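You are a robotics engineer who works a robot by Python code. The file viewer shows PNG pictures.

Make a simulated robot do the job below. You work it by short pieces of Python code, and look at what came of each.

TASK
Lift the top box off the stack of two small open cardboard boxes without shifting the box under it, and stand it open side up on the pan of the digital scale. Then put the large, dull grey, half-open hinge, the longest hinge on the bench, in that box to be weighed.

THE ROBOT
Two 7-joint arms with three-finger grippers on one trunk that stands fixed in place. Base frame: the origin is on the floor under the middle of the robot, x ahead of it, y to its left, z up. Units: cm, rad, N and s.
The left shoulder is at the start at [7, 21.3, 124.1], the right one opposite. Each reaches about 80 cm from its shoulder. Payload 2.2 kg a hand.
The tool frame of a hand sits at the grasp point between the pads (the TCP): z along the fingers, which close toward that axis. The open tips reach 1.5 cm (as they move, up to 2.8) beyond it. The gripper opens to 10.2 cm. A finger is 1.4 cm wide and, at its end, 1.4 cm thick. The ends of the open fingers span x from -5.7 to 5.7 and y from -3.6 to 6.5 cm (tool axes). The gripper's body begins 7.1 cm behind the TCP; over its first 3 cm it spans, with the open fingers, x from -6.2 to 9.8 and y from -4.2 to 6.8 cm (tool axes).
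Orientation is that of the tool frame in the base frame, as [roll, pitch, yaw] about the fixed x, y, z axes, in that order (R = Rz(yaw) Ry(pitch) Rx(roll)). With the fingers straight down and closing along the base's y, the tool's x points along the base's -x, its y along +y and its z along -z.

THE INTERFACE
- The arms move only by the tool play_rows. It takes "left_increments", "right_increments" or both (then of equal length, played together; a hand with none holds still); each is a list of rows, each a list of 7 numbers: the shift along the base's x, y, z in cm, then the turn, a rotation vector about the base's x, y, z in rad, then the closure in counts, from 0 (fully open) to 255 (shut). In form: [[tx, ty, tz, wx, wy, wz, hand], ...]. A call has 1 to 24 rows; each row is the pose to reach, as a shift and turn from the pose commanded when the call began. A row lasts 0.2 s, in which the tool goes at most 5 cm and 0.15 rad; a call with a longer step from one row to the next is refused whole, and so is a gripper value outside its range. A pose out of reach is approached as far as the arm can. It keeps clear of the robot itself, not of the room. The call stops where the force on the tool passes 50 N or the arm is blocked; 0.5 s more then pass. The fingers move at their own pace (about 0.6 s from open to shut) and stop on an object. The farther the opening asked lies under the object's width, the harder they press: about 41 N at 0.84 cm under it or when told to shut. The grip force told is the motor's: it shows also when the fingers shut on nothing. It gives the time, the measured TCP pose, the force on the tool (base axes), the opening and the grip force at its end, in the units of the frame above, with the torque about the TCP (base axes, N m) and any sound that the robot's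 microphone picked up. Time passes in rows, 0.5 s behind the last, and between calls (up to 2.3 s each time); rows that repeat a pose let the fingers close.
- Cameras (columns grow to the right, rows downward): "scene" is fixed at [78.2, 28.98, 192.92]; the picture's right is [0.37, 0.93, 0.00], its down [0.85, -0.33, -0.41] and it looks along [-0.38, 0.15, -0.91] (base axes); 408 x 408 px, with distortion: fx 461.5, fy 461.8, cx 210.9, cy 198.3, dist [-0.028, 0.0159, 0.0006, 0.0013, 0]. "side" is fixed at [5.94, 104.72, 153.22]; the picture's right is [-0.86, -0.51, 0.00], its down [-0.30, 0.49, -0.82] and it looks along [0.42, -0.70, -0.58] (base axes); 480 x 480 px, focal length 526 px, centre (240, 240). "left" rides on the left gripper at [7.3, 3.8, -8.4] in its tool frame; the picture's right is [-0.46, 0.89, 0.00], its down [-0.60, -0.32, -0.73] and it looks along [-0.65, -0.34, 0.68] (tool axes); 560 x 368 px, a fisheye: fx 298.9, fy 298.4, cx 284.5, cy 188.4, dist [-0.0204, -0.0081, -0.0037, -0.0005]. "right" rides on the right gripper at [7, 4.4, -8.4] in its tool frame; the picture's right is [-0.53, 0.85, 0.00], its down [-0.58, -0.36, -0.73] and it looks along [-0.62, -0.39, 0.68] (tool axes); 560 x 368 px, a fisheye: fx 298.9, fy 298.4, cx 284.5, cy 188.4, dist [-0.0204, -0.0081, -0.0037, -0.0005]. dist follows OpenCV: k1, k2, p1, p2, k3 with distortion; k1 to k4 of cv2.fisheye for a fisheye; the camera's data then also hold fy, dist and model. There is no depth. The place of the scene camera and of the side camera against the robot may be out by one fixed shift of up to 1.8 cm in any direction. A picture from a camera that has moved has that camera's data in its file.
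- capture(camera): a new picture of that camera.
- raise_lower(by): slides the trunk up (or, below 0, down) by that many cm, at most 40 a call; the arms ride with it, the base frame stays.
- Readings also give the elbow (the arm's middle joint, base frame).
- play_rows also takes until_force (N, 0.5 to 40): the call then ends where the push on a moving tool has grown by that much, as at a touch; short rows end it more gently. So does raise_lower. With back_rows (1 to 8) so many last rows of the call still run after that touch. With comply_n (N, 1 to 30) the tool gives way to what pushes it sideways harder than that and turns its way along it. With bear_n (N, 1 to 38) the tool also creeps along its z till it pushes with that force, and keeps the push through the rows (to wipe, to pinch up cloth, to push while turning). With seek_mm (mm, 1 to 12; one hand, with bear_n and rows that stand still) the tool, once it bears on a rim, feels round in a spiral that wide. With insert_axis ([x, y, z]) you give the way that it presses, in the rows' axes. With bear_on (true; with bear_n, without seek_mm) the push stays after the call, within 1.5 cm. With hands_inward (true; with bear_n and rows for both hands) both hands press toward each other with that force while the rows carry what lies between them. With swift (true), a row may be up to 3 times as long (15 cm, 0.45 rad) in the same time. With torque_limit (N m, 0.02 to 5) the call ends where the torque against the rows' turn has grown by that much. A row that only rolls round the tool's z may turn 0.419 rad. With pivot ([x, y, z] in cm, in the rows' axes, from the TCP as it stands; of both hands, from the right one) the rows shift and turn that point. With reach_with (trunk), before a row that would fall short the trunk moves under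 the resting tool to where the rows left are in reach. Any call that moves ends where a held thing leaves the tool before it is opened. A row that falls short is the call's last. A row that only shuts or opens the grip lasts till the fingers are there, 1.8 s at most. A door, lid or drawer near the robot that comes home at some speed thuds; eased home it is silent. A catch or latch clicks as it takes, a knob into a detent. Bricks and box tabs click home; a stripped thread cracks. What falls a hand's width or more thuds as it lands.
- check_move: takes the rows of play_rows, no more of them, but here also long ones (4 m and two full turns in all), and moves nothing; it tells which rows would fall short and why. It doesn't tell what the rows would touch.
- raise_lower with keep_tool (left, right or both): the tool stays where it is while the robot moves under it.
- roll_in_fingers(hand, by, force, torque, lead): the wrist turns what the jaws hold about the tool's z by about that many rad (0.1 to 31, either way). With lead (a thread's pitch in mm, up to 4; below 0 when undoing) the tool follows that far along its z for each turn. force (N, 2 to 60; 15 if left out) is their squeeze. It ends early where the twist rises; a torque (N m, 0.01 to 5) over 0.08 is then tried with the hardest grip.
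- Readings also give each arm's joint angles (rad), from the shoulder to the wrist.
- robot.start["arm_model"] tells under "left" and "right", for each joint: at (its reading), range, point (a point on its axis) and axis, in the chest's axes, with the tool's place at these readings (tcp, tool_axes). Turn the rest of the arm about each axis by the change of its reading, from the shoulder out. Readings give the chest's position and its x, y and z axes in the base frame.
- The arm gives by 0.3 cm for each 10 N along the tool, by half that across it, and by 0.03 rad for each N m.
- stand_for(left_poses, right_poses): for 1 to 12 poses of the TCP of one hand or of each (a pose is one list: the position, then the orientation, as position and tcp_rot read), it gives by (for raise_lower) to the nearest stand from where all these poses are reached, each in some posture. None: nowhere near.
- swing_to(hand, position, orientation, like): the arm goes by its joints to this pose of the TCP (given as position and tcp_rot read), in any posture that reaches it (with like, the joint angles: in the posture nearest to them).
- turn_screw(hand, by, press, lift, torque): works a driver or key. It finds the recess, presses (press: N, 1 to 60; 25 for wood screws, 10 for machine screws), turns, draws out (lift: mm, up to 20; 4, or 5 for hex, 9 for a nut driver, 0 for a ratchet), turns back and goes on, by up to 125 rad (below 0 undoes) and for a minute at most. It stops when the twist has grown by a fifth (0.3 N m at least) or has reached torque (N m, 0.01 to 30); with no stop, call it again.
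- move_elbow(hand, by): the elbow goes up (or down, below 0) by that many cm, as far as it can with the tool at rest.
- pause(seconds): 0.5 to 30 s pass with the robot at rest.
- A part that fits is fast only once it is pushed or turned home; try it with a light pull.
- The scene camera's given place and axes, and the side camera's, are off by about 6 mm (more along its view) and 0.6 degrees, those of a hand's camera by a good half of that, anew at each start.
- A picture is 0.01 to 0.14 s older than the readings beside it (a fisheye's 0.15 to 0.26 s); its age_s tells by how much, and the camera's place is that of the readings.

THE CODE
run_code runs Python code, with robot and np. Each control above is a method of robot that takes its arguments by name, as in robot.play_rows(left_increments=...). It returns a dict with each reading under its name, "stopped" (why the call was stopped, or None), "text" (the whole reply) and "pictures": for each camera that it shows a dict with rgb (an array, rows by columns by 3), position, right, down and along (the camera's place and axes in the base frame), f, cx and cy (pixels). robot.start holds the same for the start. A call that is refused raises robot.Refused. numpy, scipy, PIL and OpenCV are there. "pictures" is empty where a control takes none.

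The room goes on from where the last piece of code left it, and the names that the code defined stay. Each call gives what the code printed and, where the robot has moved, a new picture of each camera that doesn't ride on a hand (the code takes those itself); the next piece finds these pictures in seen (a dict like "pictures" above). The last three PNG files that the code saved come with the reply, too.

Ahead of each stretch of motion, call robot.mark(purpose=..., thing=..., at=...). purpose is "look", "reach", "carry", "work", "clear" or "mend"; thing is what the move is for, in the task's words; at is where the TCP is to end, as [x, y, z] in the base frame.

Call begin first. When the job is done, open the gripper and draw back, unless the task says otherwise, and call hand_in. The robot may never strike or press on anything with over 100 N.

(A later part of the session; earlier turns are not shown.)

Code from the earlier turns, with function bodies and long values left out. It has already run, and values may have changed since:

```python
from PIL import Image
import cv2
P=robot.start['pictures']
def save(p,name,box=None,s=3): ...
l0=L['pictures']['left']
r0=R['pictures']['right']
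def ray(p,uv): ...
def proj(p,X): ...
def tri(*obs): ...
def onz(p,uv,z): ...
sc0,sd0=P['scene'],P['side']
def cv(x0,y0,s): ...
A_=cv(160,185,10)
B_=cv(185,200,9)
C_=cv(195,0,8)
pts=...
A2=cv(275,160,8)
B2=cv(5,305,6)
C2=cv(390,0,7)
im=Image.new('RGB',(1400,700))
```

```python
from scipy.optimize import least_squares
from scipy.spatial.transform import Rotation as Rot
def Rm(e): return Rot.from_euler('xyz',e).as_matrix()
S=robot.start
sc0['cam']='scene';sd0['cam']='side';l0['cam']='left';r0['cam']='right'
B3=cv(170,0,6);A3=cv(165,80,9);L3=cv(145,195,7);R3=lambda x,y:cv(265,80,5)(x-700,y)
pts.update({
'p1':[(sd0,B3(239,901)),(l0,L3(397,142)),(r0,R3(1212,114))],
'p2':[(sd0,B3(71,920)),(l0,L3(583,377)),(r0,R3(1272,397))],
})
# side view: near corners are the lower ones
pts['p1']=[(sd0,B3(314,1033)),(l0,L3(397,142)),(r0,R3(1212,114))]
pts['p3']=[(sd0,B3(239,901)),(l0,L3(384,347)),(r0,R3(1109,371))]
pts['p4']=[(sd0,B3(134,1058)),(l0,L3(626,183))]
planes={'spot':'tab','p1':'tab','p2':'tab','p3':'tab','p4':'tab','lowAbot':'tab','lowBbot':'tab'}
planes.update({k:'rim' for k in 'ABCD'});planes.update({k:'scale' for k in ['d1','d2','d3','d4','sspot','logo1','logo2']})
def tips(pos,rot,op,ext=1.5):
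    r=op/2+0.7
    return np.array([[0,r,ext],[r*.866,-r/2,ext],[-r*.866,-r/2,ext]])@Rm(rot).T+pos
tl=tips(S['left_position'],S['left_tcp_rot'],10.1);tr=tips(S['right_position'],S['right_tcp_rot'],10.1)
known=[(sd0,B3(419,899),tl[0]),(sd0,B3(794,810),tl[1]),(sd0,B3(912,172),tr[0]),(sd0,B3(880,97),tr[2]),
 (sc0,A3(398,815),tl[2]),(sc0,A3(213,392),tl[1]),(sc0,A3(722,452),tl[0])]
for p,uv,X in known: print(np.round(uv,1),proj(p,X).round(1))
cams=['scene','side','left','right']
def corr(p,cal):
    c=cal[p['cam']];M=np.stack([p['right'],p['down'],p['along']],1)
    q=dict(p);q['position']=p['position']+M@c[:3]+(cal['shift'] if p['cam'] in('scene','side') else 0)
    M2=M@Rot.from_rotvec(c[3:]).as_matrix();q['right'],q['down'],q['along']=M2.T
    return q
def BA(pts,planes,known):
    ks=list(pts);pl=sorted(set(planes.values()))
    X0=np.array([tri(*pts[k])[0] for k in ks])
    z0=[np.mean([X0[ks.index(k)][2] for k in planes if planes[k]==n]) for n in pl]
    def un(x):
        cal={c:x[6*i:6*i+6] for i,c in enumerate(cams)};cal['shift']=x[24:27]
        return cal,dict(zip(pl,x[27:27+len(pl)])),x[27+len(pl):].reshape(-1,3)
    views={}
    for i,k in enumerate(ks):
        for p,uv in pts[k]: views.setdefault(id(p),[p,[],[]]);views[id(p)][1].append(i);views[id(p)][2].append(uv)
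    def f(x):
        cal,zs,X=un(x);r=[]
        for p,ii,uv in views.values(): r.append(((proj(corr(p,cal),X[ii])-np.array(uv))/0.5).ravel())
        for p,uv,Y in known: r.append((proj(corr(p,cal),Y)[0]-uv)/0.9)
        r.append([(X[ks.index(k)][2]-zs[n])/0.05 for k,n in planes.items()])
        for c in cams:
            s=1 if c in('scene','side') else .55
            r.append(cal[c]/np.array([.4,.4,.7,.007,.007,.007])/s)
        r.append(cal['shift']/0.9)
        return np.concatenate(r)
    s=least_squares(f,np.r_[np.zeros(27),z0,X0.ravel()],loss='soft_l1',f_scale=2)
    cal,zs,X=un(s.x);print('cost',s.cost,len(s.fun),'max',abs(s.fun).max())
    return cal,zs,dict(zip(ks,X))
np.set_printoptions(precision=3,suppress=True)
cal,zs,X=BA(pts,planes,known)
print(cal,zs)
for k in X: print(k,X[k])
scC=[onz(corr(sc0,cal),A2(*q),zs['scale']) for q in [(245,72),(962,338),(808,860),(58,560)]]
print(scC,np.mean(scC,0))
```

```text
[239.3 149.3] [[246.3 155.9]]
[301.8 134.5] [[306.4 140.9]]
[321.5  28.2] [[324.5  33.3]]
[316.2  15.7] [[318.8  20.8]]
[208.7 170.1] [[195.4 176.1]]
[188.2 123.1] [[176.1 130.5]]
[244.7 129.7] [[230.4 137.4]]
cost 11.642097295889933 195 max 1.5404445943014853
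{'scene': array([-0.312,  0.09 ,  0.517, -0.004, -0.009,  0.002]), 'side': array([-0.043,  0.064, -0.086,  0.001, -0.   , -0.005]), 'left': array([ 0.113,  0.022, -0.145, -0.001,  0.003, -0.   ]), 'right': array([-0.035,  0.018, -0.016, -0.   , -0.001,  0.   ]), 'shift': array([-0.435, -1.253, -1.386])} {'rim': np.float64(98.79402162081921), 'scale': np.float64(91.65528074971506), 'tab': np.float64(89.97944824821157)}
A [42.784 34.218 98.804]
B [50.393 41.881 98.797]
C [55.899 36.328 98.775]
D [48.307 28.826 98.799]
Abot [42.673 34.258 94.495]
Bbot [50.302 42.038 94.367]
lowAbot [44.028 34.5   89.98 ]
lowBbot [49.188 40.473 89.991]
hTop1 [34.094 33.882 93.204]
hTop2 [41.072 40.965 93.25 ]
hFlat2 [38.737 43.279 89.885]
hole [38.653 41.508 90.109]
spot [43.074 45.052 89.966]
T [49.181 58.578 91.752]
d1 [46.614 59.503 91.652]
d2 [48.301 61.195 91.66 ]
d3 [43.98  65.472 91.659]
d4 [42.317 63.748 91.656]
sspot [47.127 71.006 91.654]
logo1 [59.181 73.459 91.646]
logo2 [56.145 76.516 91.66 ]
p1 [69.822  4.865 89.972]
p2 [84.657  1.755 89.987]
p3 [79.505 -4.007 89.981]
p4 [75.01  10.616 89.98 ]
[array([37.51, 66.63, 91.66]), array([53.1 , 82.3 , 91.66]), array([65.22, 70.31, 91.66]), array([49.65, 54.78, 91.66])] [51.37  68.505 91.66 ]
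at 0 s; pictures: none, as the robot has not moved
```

```python
def Rtool(ang,tilt,flip):
    u=np.array([np.cos(ang),np.sin(ang),0]);z=np.array([0,0,-1.])*np.cos(tilt)+u*np.sin(tilt)
    x=u*np.cos(tilt)+np.array([0,0,1.])*np.sin(tilt)
    if not flip:x=-x
    return np.stack([x,np.cross(z,x),z],1)
def eul(R): return Rot.from_matrix(R).as_euler('xyz')
a=np.radians(45)
u=np.array([np.cos(a),np.sin(a),0]);n=np.array([-np.sin(a),np.cos(a),0])
AM=S['arm_model']['left']
def fk(q,chest=None):
    chest=np.array(S['chest position']) if chest is None else np.array(chest)
    Rr=np.eye(3);t=np.zeros(3);js=[]
    for i in range(7):
        p=np.array(AM['point'][i]);ax=np.array(AM['axis'][i]);Ri=Rot.from_rotvec(ax/np.linalg.norm(ax)*(q[i]-AM['at'][i])).as_matrix()
        js.append(Rr@p+t+chest)
        t=t+Rr@(p-Ri@p);Rr=Rr@Ri
    return Rr@np.array(AM['tcp'])+t+chest,Rr@np.array(AM['tool_axes']).T,js
for flip in (0,1):
  for td in (0,10,15,20,25,30,35):
    R_=Rtool(a,np.radians(td),flip);e=list(eul(R_))
    tipS=np.array([51.6,68.7,94])+n*3.9
    tipS2=np.array([51.6,68.7,93])-n*1.5
    tipB=np.array([46.6,38.05,96.8]);tipH=np.array([37.6,37.4,91.3])
    ps=[list(t-R_[:,2]*2.7)+e for t in (tipS,tipS2,tipS2+[0,0,7],tipB,tipH)]
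    r=robot.stand_for(left_poses=[[float(v) for v in p] for p in ps])
    print(flip,td,r['text'][:200])
```

```text
0 0 by: None
0 10 by: None
0 15 by: None
0 20 by: None
0 25 by: None
0 30 by: -10.0
0 35 by: 0.0
1 0 by: None
1 10 by: None
1 15 by: None
1 20 by: None
1 25 by: None
1 30 by: -10.0
1 35 by: 0.0
at 0 s; pictures: scene, side
```

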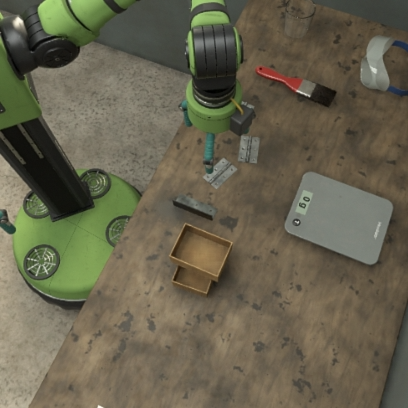

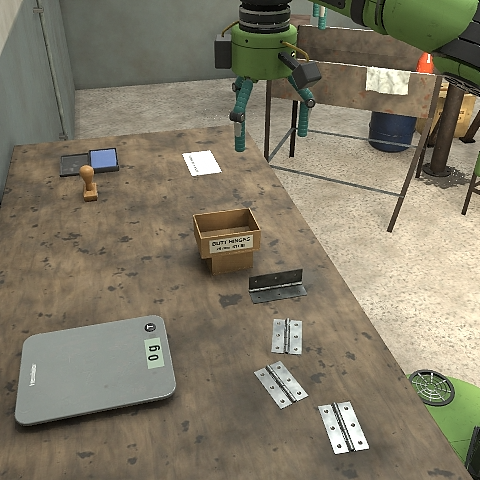

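```python
q=np.array(S['left_joint angles'])
for e4 in (0.035,0.2,0.4,0.6,0.8,1.0,2.3,2.5):
    qq=q.copy();qq[3]=e4;_,_,js=fk(qq);print(e4,np.linalg.norm(js[5]-js[1]).round(2))
Cs=np.array([51.37,68.5,0])
for td,off in ((30,1.5),(32,1.7),(35,2),(35,3),(38,2.4),(38,3.4)):
    R_=Rtool(a,np.radians(td),1);e=list(eul(R_))
    t2=Cs+u*off-n*0.4+[0,0,93.6]
    tipB=np.array([46.6,38.05,96.8]);tipH=np.array([37.6,37.4,91.7])+u*off
    ps=[list(t-R_[:,2]*2.7)+e for t in (t2,t2+[0,0,6],tipB,tipH)]
    r=robot.stand_for(left_poses=[[float(v) for v in p] for p in ps]);print(td,off,r['text'])
sdc,scc,l0c=corr(sd0,cal),corr(sc0,cal),corr(l0,cal)
Rl=Rm(S['left_tcp_rot'])
def totool(Xw): return (np.array(Xw)-S['left_position'])@Rl
# overlay finger model
def fingermodel(r,ext,ku=5.0,ko=1.1):
    out=[]
    for ang in (90,-30,210):
        d=np.array([np.cos(np.radians(ang)),np.sin(np.radians(ang)),0]);t=np.array([-d[1],d[0],0]);z=np.array([0,0,1.])
        th=np.linspace(0,2*np.pi,25)[:,None]
        out.append(d*r+z*ext+0.7*(np.cos(th)*d+np.sin(th)*t))
        for s in(-1,1): out.append(d*(r+ko)+z*(ext-ku)+t*s*.9+0.7*(np.cos(th)*d+np.sin(th)*z))
    return out
from PIL import ImageDraw
def overlay(p,lines,name,box=None,s=2,col='red'):
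    im=Image.fromarray(p['rgb']);box=box or (0,0,im.width,im.height)
    im=im.crop(box);im=im.resize((int(im.width*s),int(im.height*s)),Image.BICUBIC);d=ImageDraw.Draw(im)
    for l in lines:
        uv=(proj(p,l)+0.5-np.array(box[:2]))*s
        d.line([tuple(x) for x in uv],fill=col,width=1)
    im.save(name)
ls=[l@Rl.T+S['left_position'] for l in fingermodel(5.75,1.5)]
overlay(l0c,ls,'a.png',s=2.5);overlay(sdc,ls,'b.png',(210,50,340,165),8)
```

```text
0.035 58.1
0.2 58.29
0.4 57.99
0.6 57.12
0.8 55.67
1.0 53.67
2.3 29.02
2.5 23.84
30 1.5 by: 0.0
32 1.7 by: 0.0
35 2 by: -10.0
35 3 by: -10.0
38 2.4 by: 0.0
38 3.4 by: -10.0
at 0 s; pictures: scene, side, a.png, b.png
```

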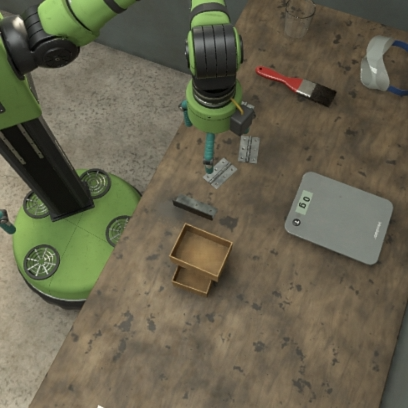

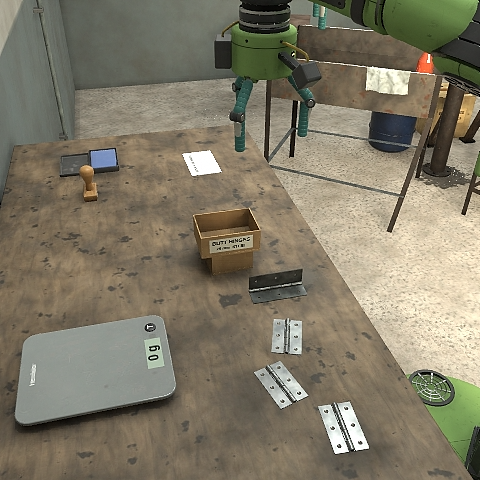

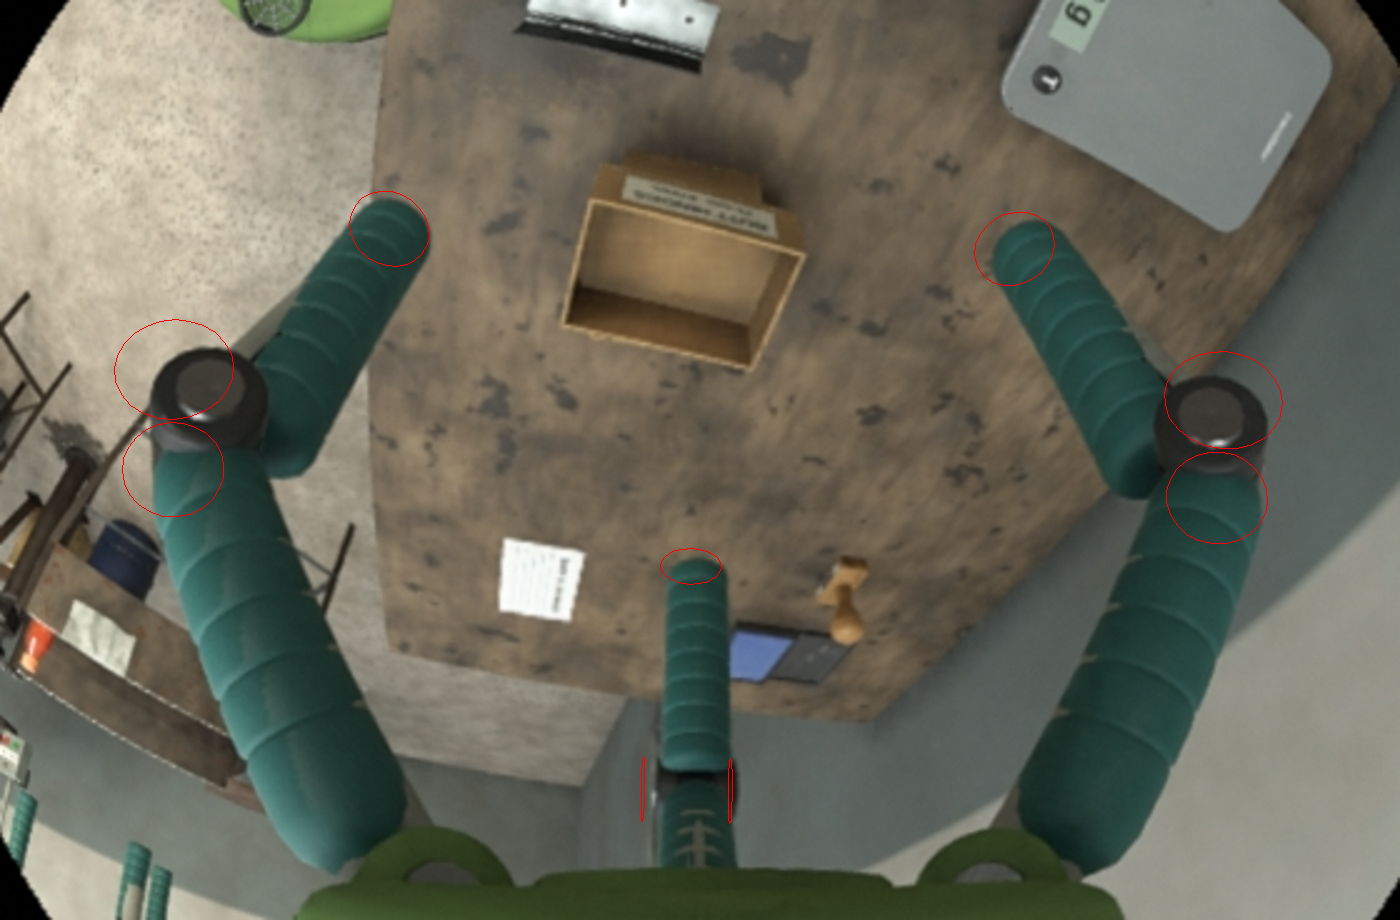

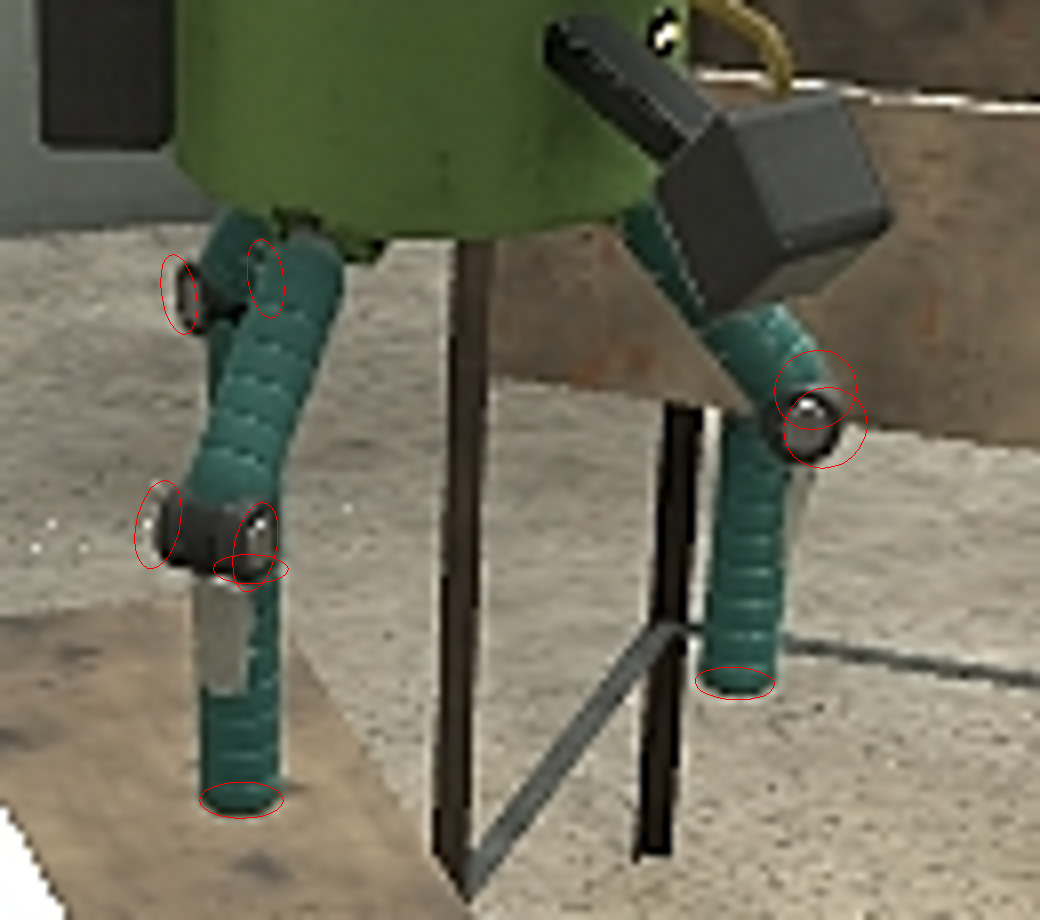

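```python
from scipy.interpolate import PchipInterpolator
st={'p':np.array(S['left_position'],float),'R':Rm(S['left_tcp_rot']),'g':0,'last':S}
def mkrows(ps,R1,g1,N,hold=0,gspan=(0,1),rspan=(0,1)):
    # Bezier path through control points ps, eased
    C=[st['p']]+[np.array(p,float) for p in ps]
    def bez(t):
        c=np.array(C)
        while len(c)>1:c=c[:-1]*(1-t)+c[1:]*t
        return c[0]
    ts=np.linspace(0,1,200);B=np.array([bez(t) for t in ts]);L=np.r_[0,np.cumsum(np.linalg.norm(np.diff(B,axis=0),axis=1))]
    rv=Rot.from_matrix(R1@st['R'].T).as_rotvec();rows=[]
    for i in range(1,N+1):
        t=i/N;s=0.4*t+0.6*(3*t*t-2*t**3)
        p=bez(np.interp(s*L[-1],L,ts)) if L[-1]>1e-6 else C[-1]
        sr=np.clip((s-rspan[0])/(rspan[1]-rspan[0]),0,1);sg=np.clip((t-gspan[0])/(gspan[1]-gspan[0]),0,1)
        rows.append([float(v) for v in np.r_[p-st['p'],rv*sr]]+[int(round(st['g']+(g1-st['g'])*sg))])
    return rows+[rows[-1]]*hold
def play(rows,**k):
    r=robot.play_rows(left_increments=rows,**k)
    if r['stopped']:
        st['p']=np.array(r['left_position'],float);st['R']=Rm(r['left_tcp_rot'])
    else:
        st['p']=st['p']+rows[-1][:3];st['R']=Rot.from_rotvec(rows[-1][3:6]).as_matrix()@st['R']
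    st['g']=rows[-1][6];st['last']=r
    print('\n'.join(l for l in r['text'].split('\n') if not l.startswith('right')));print('stopped',r['stopped'],'cmd',st['p'],eul(st['R']))
    return r
def cap(c='left'):
    p=robot.capture(camera=c)['pictures'][c];p['cam']=c;return p
EXT=2.7;YO=0.27
angB=np.arctan2(*((X['B']-X['A']+X['C']-X['D'])[1::-1]));print(np.degrees(angB))
RB=Rtool(angB,np.radians(30),1)
midAB=(X['A']+X['B'])/2
tipB=midAB+u*0.5+[0,0,-2.1]
gB=tipB-RB@np.array([0,YO,EXT]);print(gB)
pre=gB+[0,0,7.5]
rows=mkrows([pre+[0,0,6],pre],RB,165,22,gspan=(0.2,0.95))
print(robot.check_move(left_increments=rows)['text'])
```

```text
44.93359829973815
[45.795 37.641 99.039]
every row is in reach
at 0 s; pictures: scene, side
```

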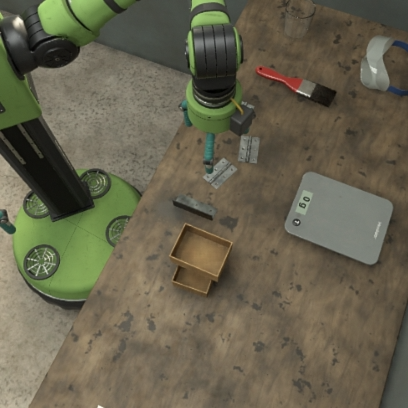

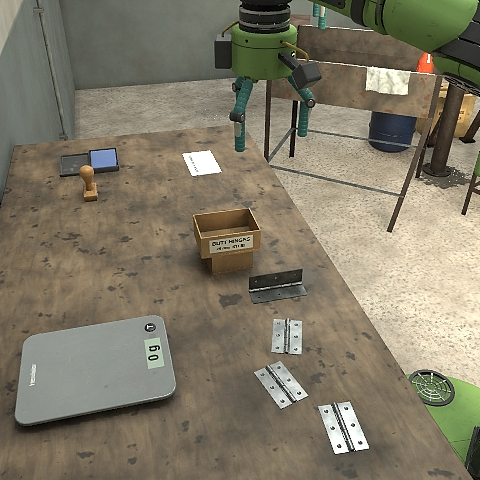

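```python
def longrows(lst): return [[float(v) for v in np.r_[np.array(p)-st['p'],Rot.from_matrix(R@st['R'].T).as_rotvec()]]+[165] for p,R in lst]
off=RB@np.array([0,YO,EXT])
pS=Cs+n*3.9+u*0.5+[0,0,93.95]-off;pH=np.array([37.6,37.4,91.7])+u*1.5-off;pI=Cs+u*1.5-n*.6+[0,0,93.6]-off
ck=robot.check_move(left_increments=longrows([(p,RB) for p in (pre,gB,gB+[0,0,4],pS+[0,0,4],pS,pS+[0,0,7],pH+[0,0,8],pH,pH+[0,0,9],pI+[0,0,6],pI)]))
print(ck['text'])
if ck['text'].startswith('every'):
    robot.mark(purpose='reach',thing='top box',at=[float(v) for v in gB])
    r=play(rows)
    l1=cap();save(l1,'a.png',None,2.5)
```

```text
every row is in reach
time: 4.9
left_position: [45.81, 37.63, 106.71]
left_tcp_rot: [-3.139, -0.524, 0.786]
left_contact_force: [0.2, -0.3, 0.2]
left_torque: [0.04, -0.01, -0.01]
left_opening: 3.35
left_gripper_force: 0.0
left_joint angles: [-0.585, 2.145, 0.394, 2.157, 1.274, -1.178, -1.314]
left_elbow: [18.85, 46.2, 137.32]
left joints allow a turn about the tool's z of: [1.745, -4.363]
trunk travel left (down, up): [-77.8, 16.2]
chest position: [-0.19, -0.01, 124.01]
chest axes: [[1.0, 0.0, 0.0001], [0.0, 1.0, 0.0], [-0.0001, 0.0, 1.0]]
stopped None cmd [ 45.795  37.641 106.539] [ 3.142 -0.524  0.784]
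at 5 s; pictures: scene, side, a.png
```

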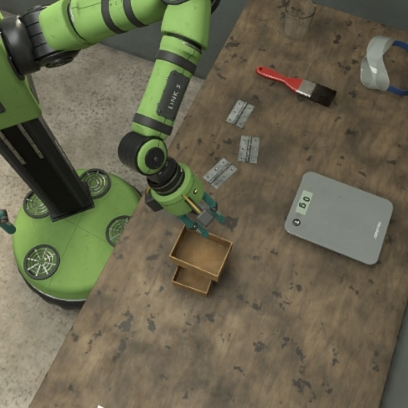

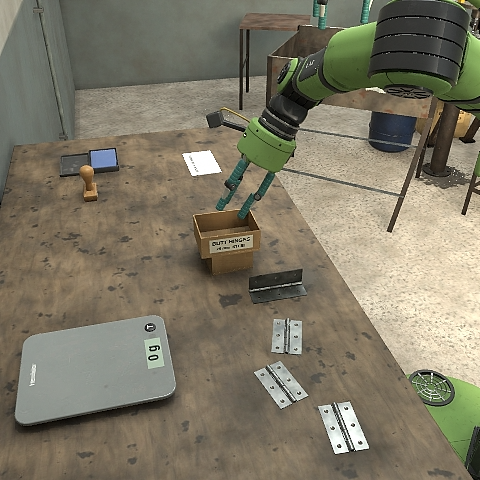

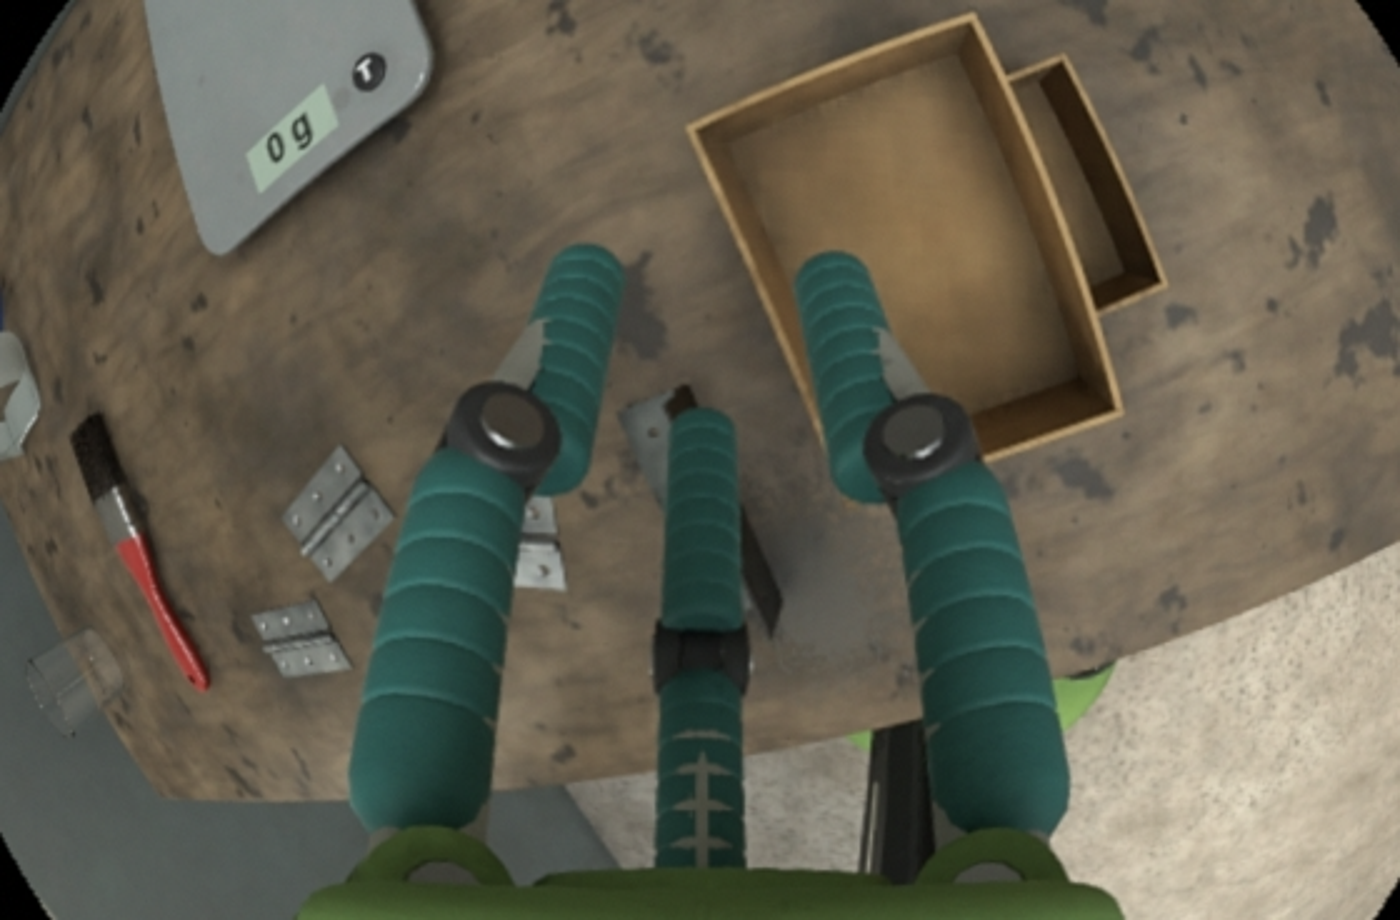

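```python
l1=cap();print(l1['position'])
# nominal mount of the camera, from the start
M0=np.stack([l0['right'],l0['down'],l0['along']],1)
mR=Rl.T@M0;mT=Rl.T@(l0['position']-S['left_position']);print(mT)
def toolpose(p):
    M=np.stack([p['right'],p['down'],p['along']],1);R=Rot.from_matrix(M@mR.T).as_matrix();return p['position']-R@mT,R
tp,tR=toolpose(l1);print(tp,eul(tR))
ls=[l@tR.T+tp for l in fingermodel(3.35/2+.7,2.8,5,.9)]+[np.array([X[k] for k in 'ABCDA']),np.array([X['hTop1'],X['hTop2']]),np.array([X[k] for k in ['d1','d2','d3','d4','d1']])]
overlay(corr(l1,cal),ls,'a.png',s=2.5)
save(l1,'b.png',(235,0,485,270),5)
sd1=cap('side');overlay(corr(sd1,cal),ls,'c.png',(185,130,315,290),8)
```

```text
[ 50.25  36.28 117.51]
[ 7.106  3.868 -8.367]
[ 46.14   37.646 106.707] [-3.141 -0.527  0.786]
at 5 s; pictures: a.png, b.png, c.png
```

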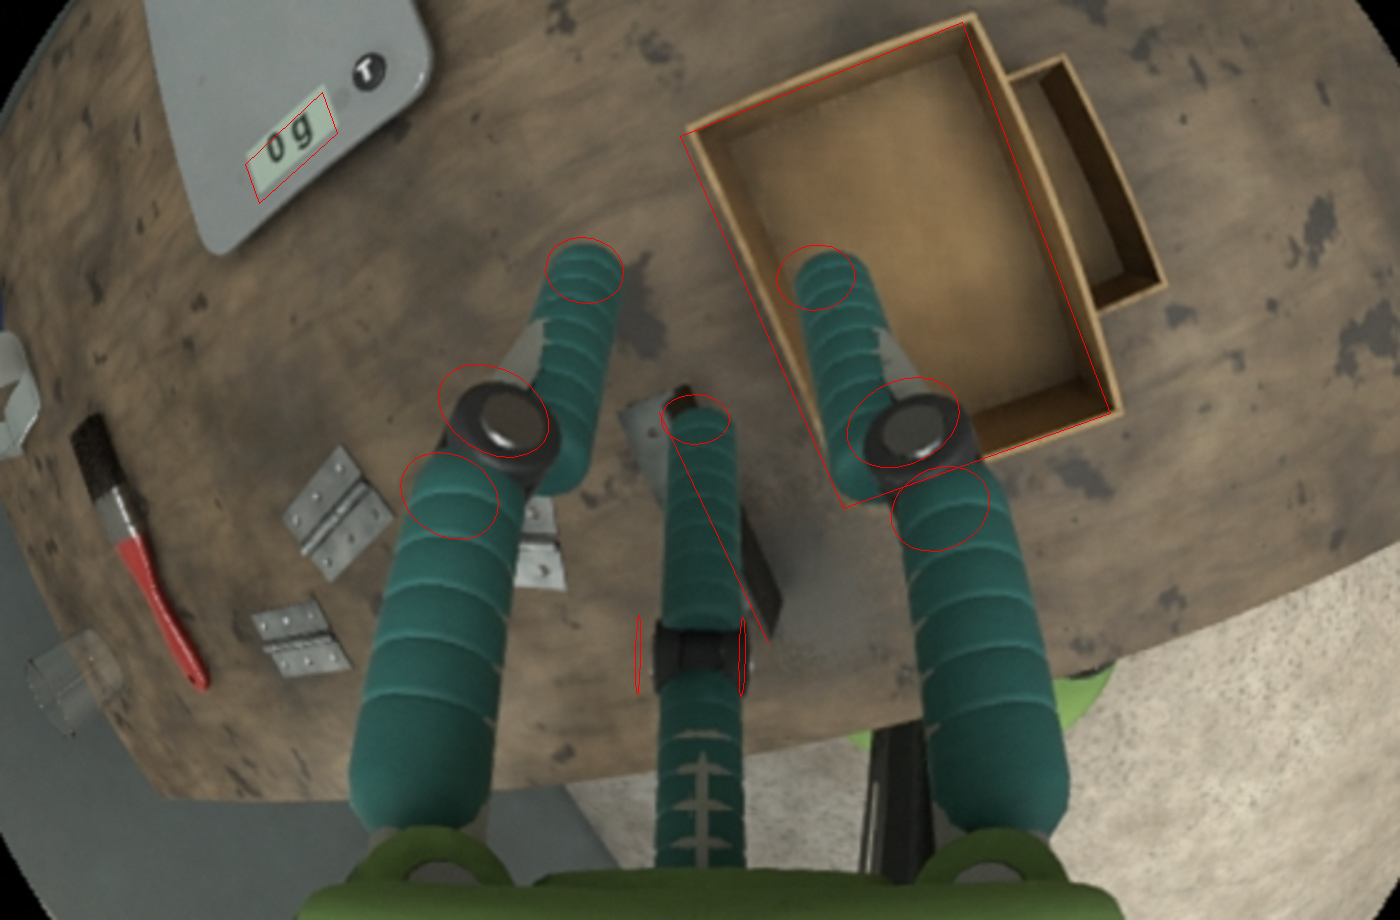

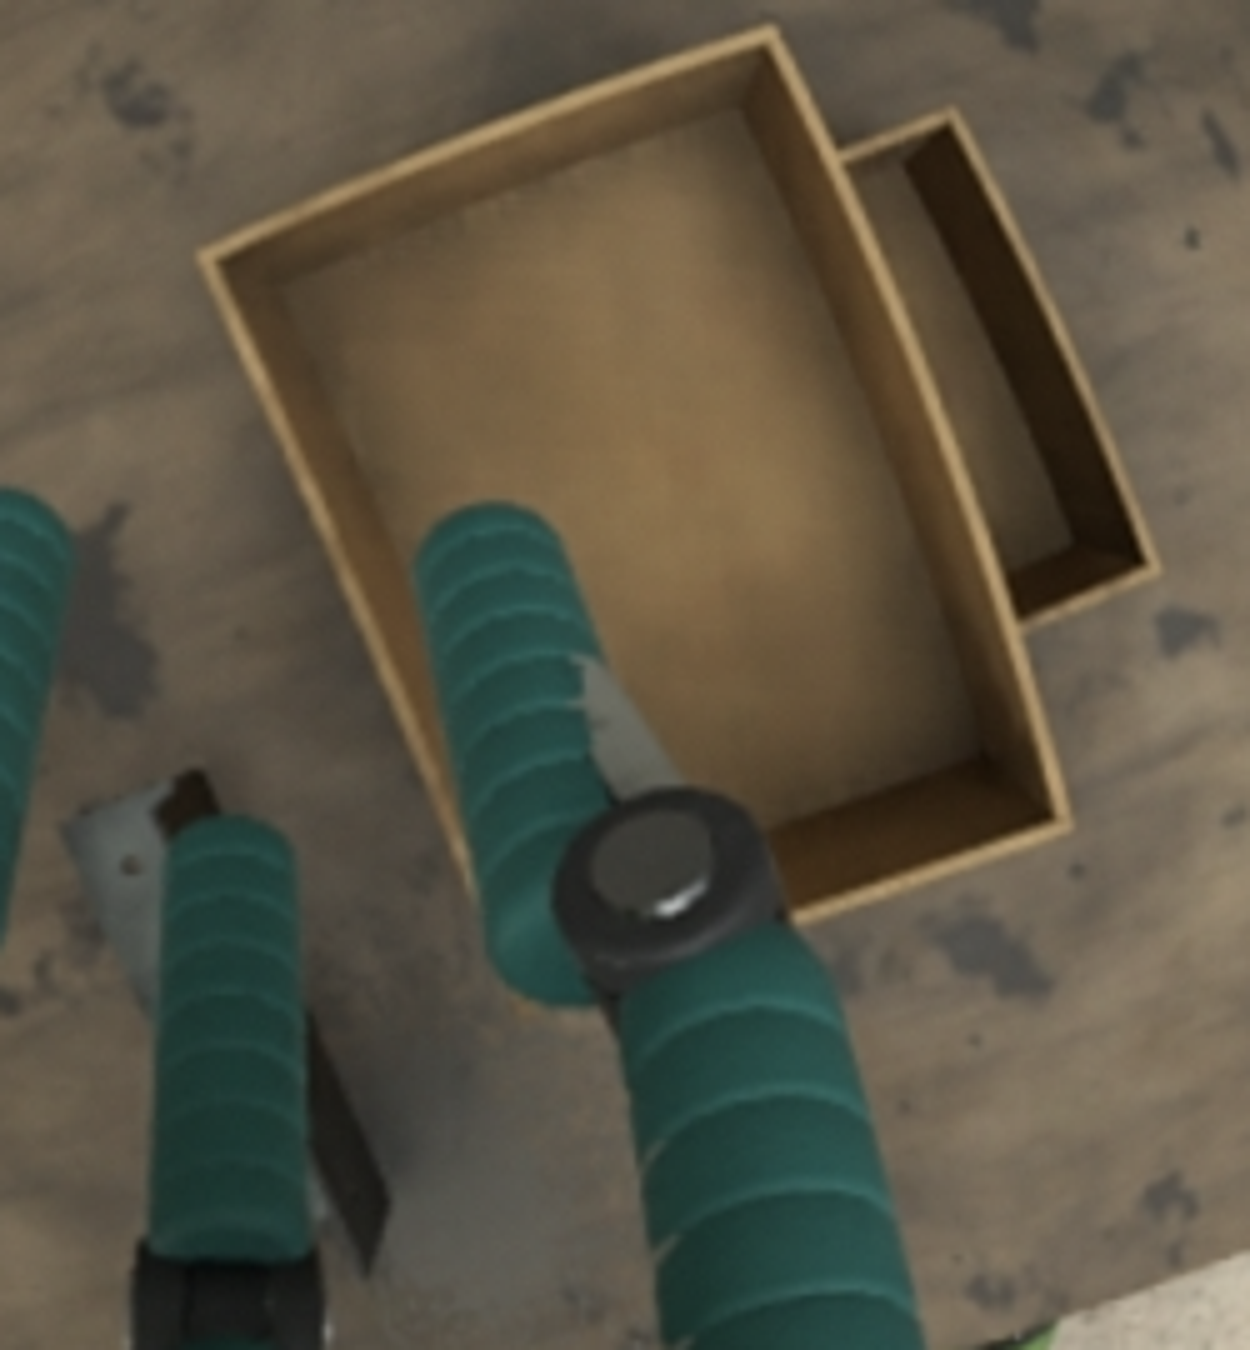

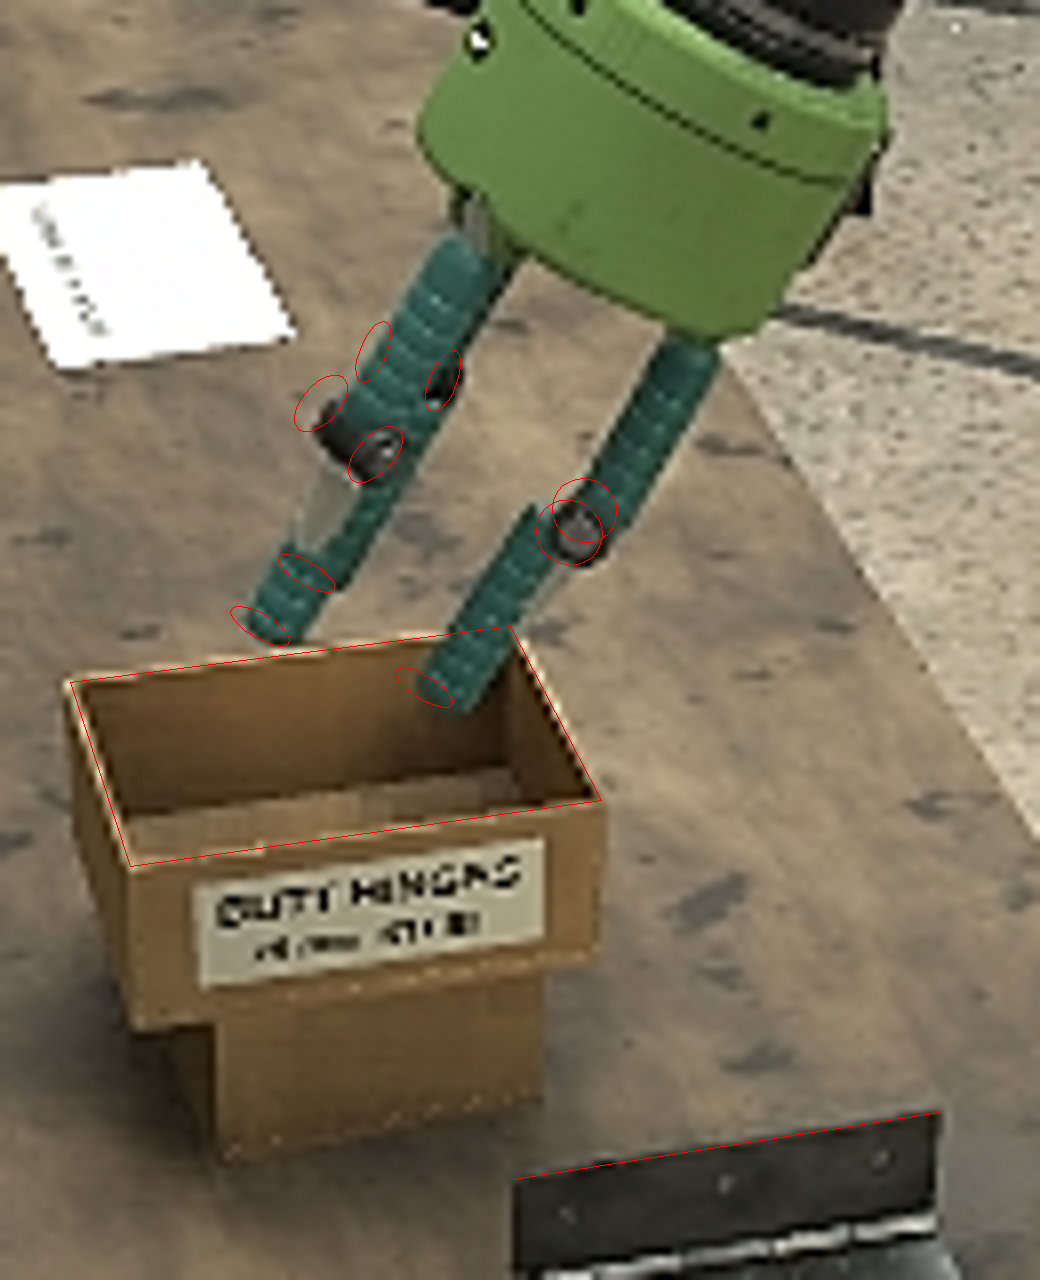

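```python
from scipy.ndimage import map_coordinates,gaussian_filter
def tealness(p):
    im=p['rgb'].astype(float)+4;return gaussian_filter((im[...,1]-im[...,0])/(im[...,1]+im[...,0]),0.6)
nomT=np.array([7.3,3.8,-8.4]);mR=Rot.from_matrix(mR).as_matrix()
def camtool(c):
    q=dict(l0);M=mR@Rot.from_rotvec(c[3:6]).as_matrix();q['position']=nomT+mR@c[:3];q['right'],q['down'],q['along']=M.T;return q
dirs=[np.array([np.cos(t),np.sin(t),0]) for t in np.radians([90,-30,210])]
def edges(p,r,ext,c):
    q=camtool(c);T=tealness(p);G=gaussian_filter(p['rgb'][...,0].astype(float),0.6);out=[]
    for fi,d in enumerate(dirs):
        ctr=d*r;v=(ctr-q['position'])*[1,1,0];v/=np.linalg.norm(v);s=np.array([-v[1],v[0],0])
        for sg in(-1,1):
            inner=(fi==2) or (s*sg)@d<0
            for z in np.arange(0.5,4.2 if inner else 1.8,0.15):
                a_=proj(q,ctr+s*sg*0.2+[0,0,ext-z])[0];b_=proj(q,ctr+s*sg*1.15+[0,0,ext-z])[0]
                t=np.linspace(0,1,96)[:,None];uv=a_+(b_-a_)*t
                pr=map_coordinates(T,uv.T[::-1],order=1);g=map_coordinates(G,uv.T[::-1],order=3)
                if pr[0]>0.15 and pr[-1]<0.06:
                    i=np.argmax(np.gradient(g));out.append((fi,uv[i]))
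    return out
def fitmount(sets,c0):
    E=[edges(p,r,ext,c0) for p,r,ext in sets]
    D=[[ (fi,mR.T@ray(camtool(np.zeros(6)),uv)[1]) for fi,uv in e] for e in E]
    def f(x):
        M=mR@Rot.from_rotvec(x[3:6]).as_matrix();o=nomT+mR@x[:3];res=[]
        for k,e in enumerate(D):
            for fi,dc in e:
                d=M@dc;w=dirs[fi]*x[7+k]-o;res.append((abs(d[0]*w[1]-d[1]*w[0])/np.hypot(d[0],d[1])-x[6])/0.03)
        return np.r_[res,x[:3]/0.3,x[3:6]/0.006,(x[7:]-[s[1] for s in sets])/0.05]
    s=least_squares(f,np.r_[c0,0.7,[s[1] for s in sets]],loss='soft_l1');print(s.x,np.std(s.fun),len(s.fun));return s.x[:6]
cm=fitmount([(l0,9.97/2+.7,1.5),(l1,3.35/2+.7,2.8)],np.zeros(6))
cm=fitmount([(l0,9.97/2+.7,1.5),(l1,3.35/2+.7,2.8)],cm)
print(camtool(cm)['position'])
q=camtool(cm);q['rgb']=l1['rgb'];overlay(q,fingermodel(3.35/2+.7,2.8,5,.9),'a.png',s=2.5)
q['rgb']=l0['rgb'];overlay(q,fingermodel(9.97/2+.7,1.5,5,.9),'b.png',s=2.5)
```

```text
[0.046 0.763 9.462 0.001 0.    0.003 0.066 0.559 0.238] 7.512676762206326 236
[ 0.091  0.765 13.797 -0.    -0.057  0.008  0.163  5.665  2.383] 7.739592728579453 38
[-2.14  -1.066  0.441]
at 5 s; pictures: a.png, b.png
```

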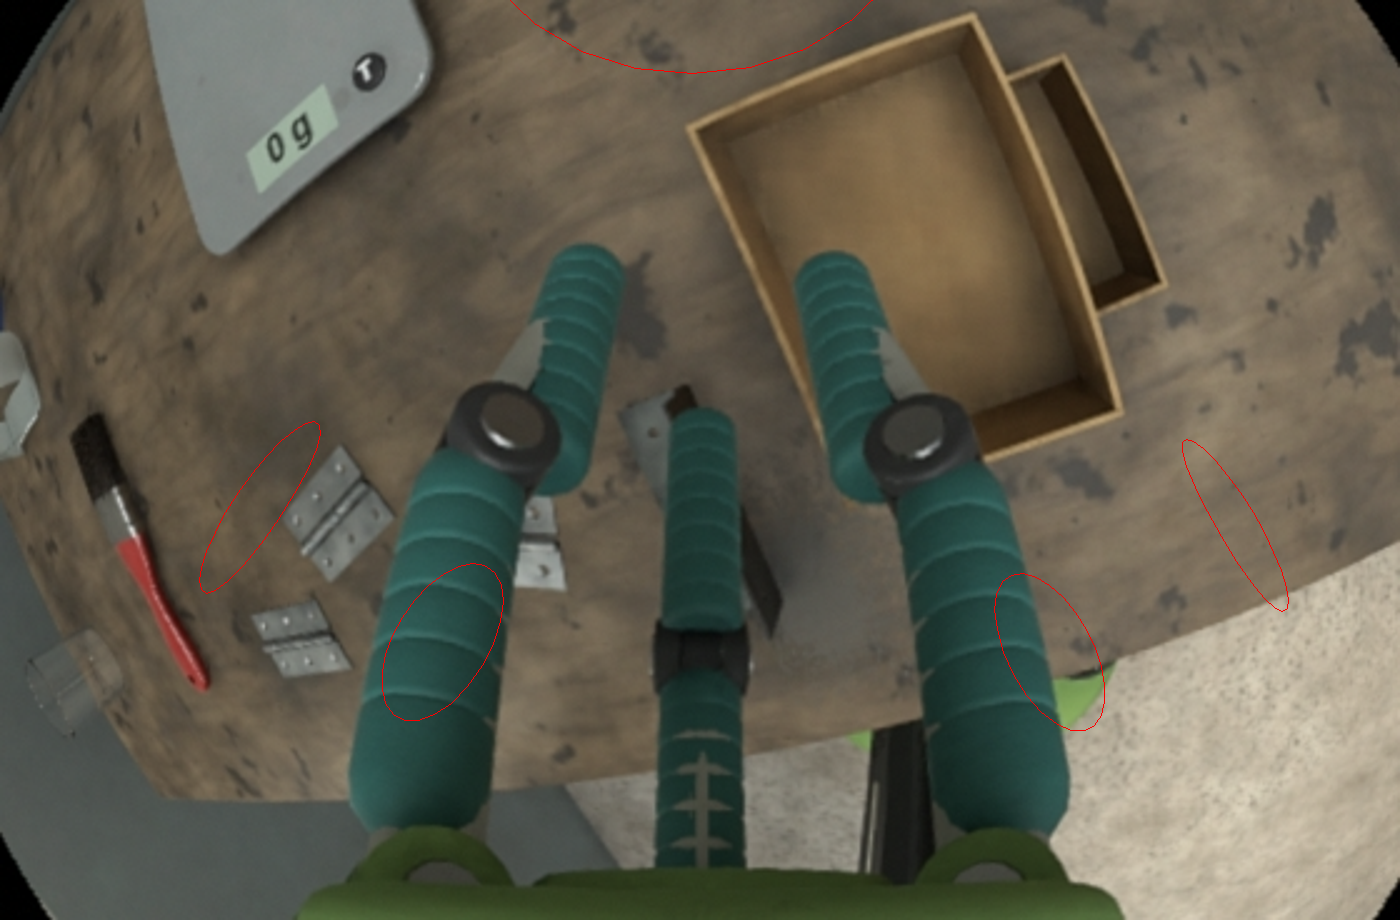

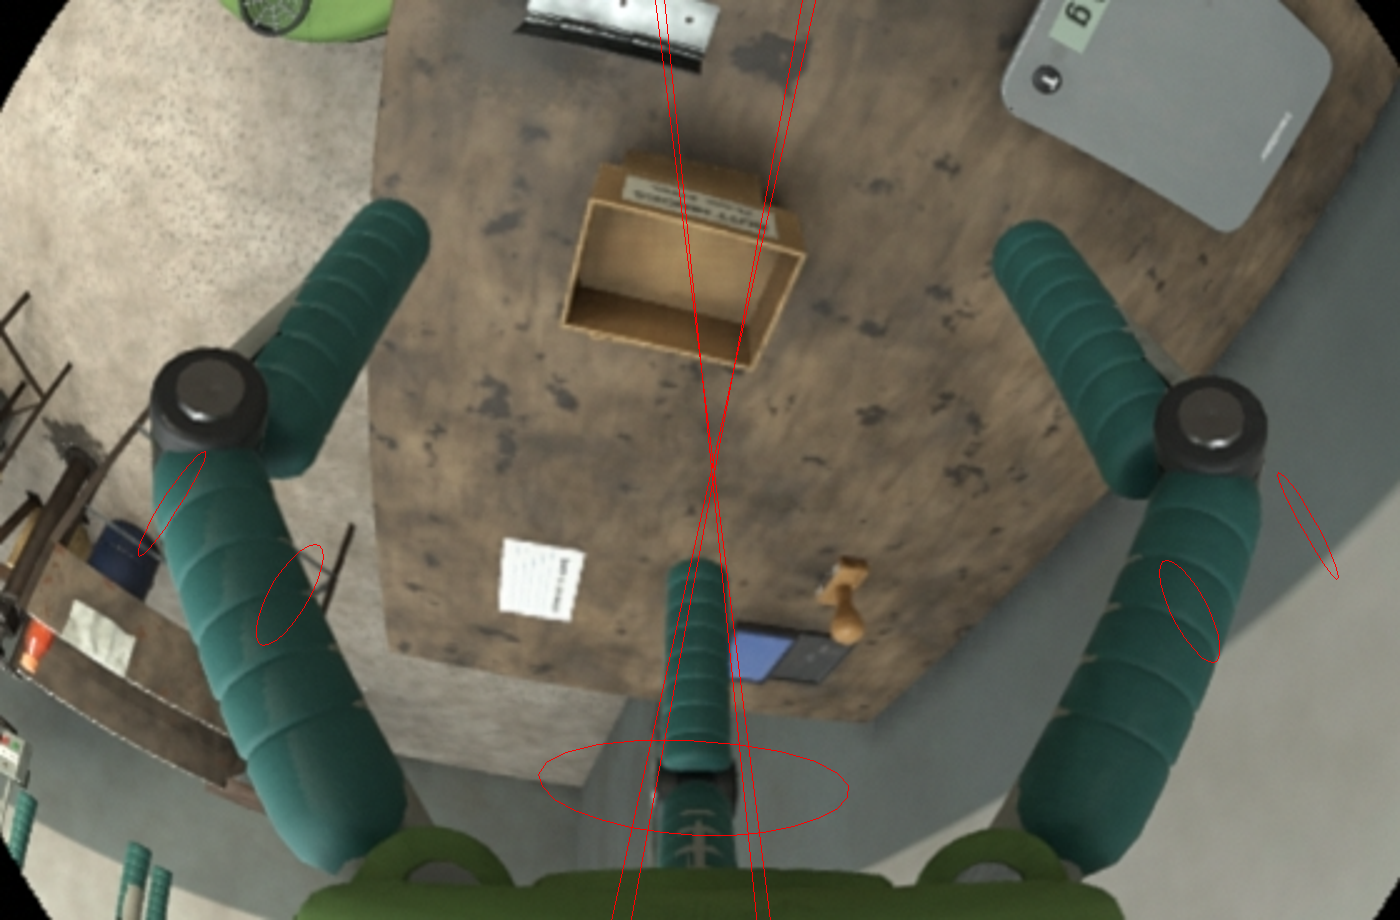

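```python
def fitmount(sets,c0):
    E=[edges(p,r,ext,c0) for p,r,ext in sets]
    D=[[ (fi,mR.T@ray(camtool(np.zeros(6)),uv)[1]) for fi,uv in e] for e in E]
    def f(x):
        M=mR@Rot.from_rotvec(x[3:6]).as_matrix();o=nomT+mR@x[:3];res=[]
        for k,e in enumerate(D):
            for fi,dc in e:
                d=M@dc;w=dirs[fi]*x[7+k]-o;h=np.hypot(d[0],d[1])
                res.append((abs(d[0]*w[1]-d[1]*w[0])/h-x[6])/np.hypot(w[0],w[1])*h*299/1.0)
        res=np.array(res);f.res=res;res=np.sign(res)*np.sqrt(2*(np.sqrt(1+res**2)-1))
        return np.r_[res,x[:3]/0.3,x[3:6]/0.006,(x[7:]-[s[1] for s in sets])/0.04]
    s=least_squares(f,np.r_[c0,0.7,[s[1] for s in sets]]);print(s.x,np.std(f.res),len(s.fun));return s.x[:6]
cm=fitmount([(l0,9.97/2+.7,1.5),(l1,3.35/2+.7,2.8)],np.zeros(6))
cm=fitmount([(l0,9.97/2+.7,1.5),(l1,3.35/2+.7,2.8)],cm)
print(camtool(cm)['position'])
q=camtool(cm);q['rgb']=l1['rgb'];overlay(q,fingermodel(3.35/2+.7,2.8,5,.9),'a.png',s=2.5)
q['rgb']=l0['rgb'];overlay(q,fingermodel(9.97/2+.7,1.5,5,.9),'b.png',s=2.5)
save(l1,'c.png',(85,10,175,100),10)
```

```text
[0.048 0.283 0.304 0.019 0.006 0.007 0.659 5.662 2.451] 2.5518893853980735 236
[0.059 0.278 0.299 0.018 0.005 0.006 0.659 5.663 2.449] 2.5100867407895415 237
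[ 6.911  3.662 -8.4  ]
at 5 s; pictures: a.png, b.png, c.png
```

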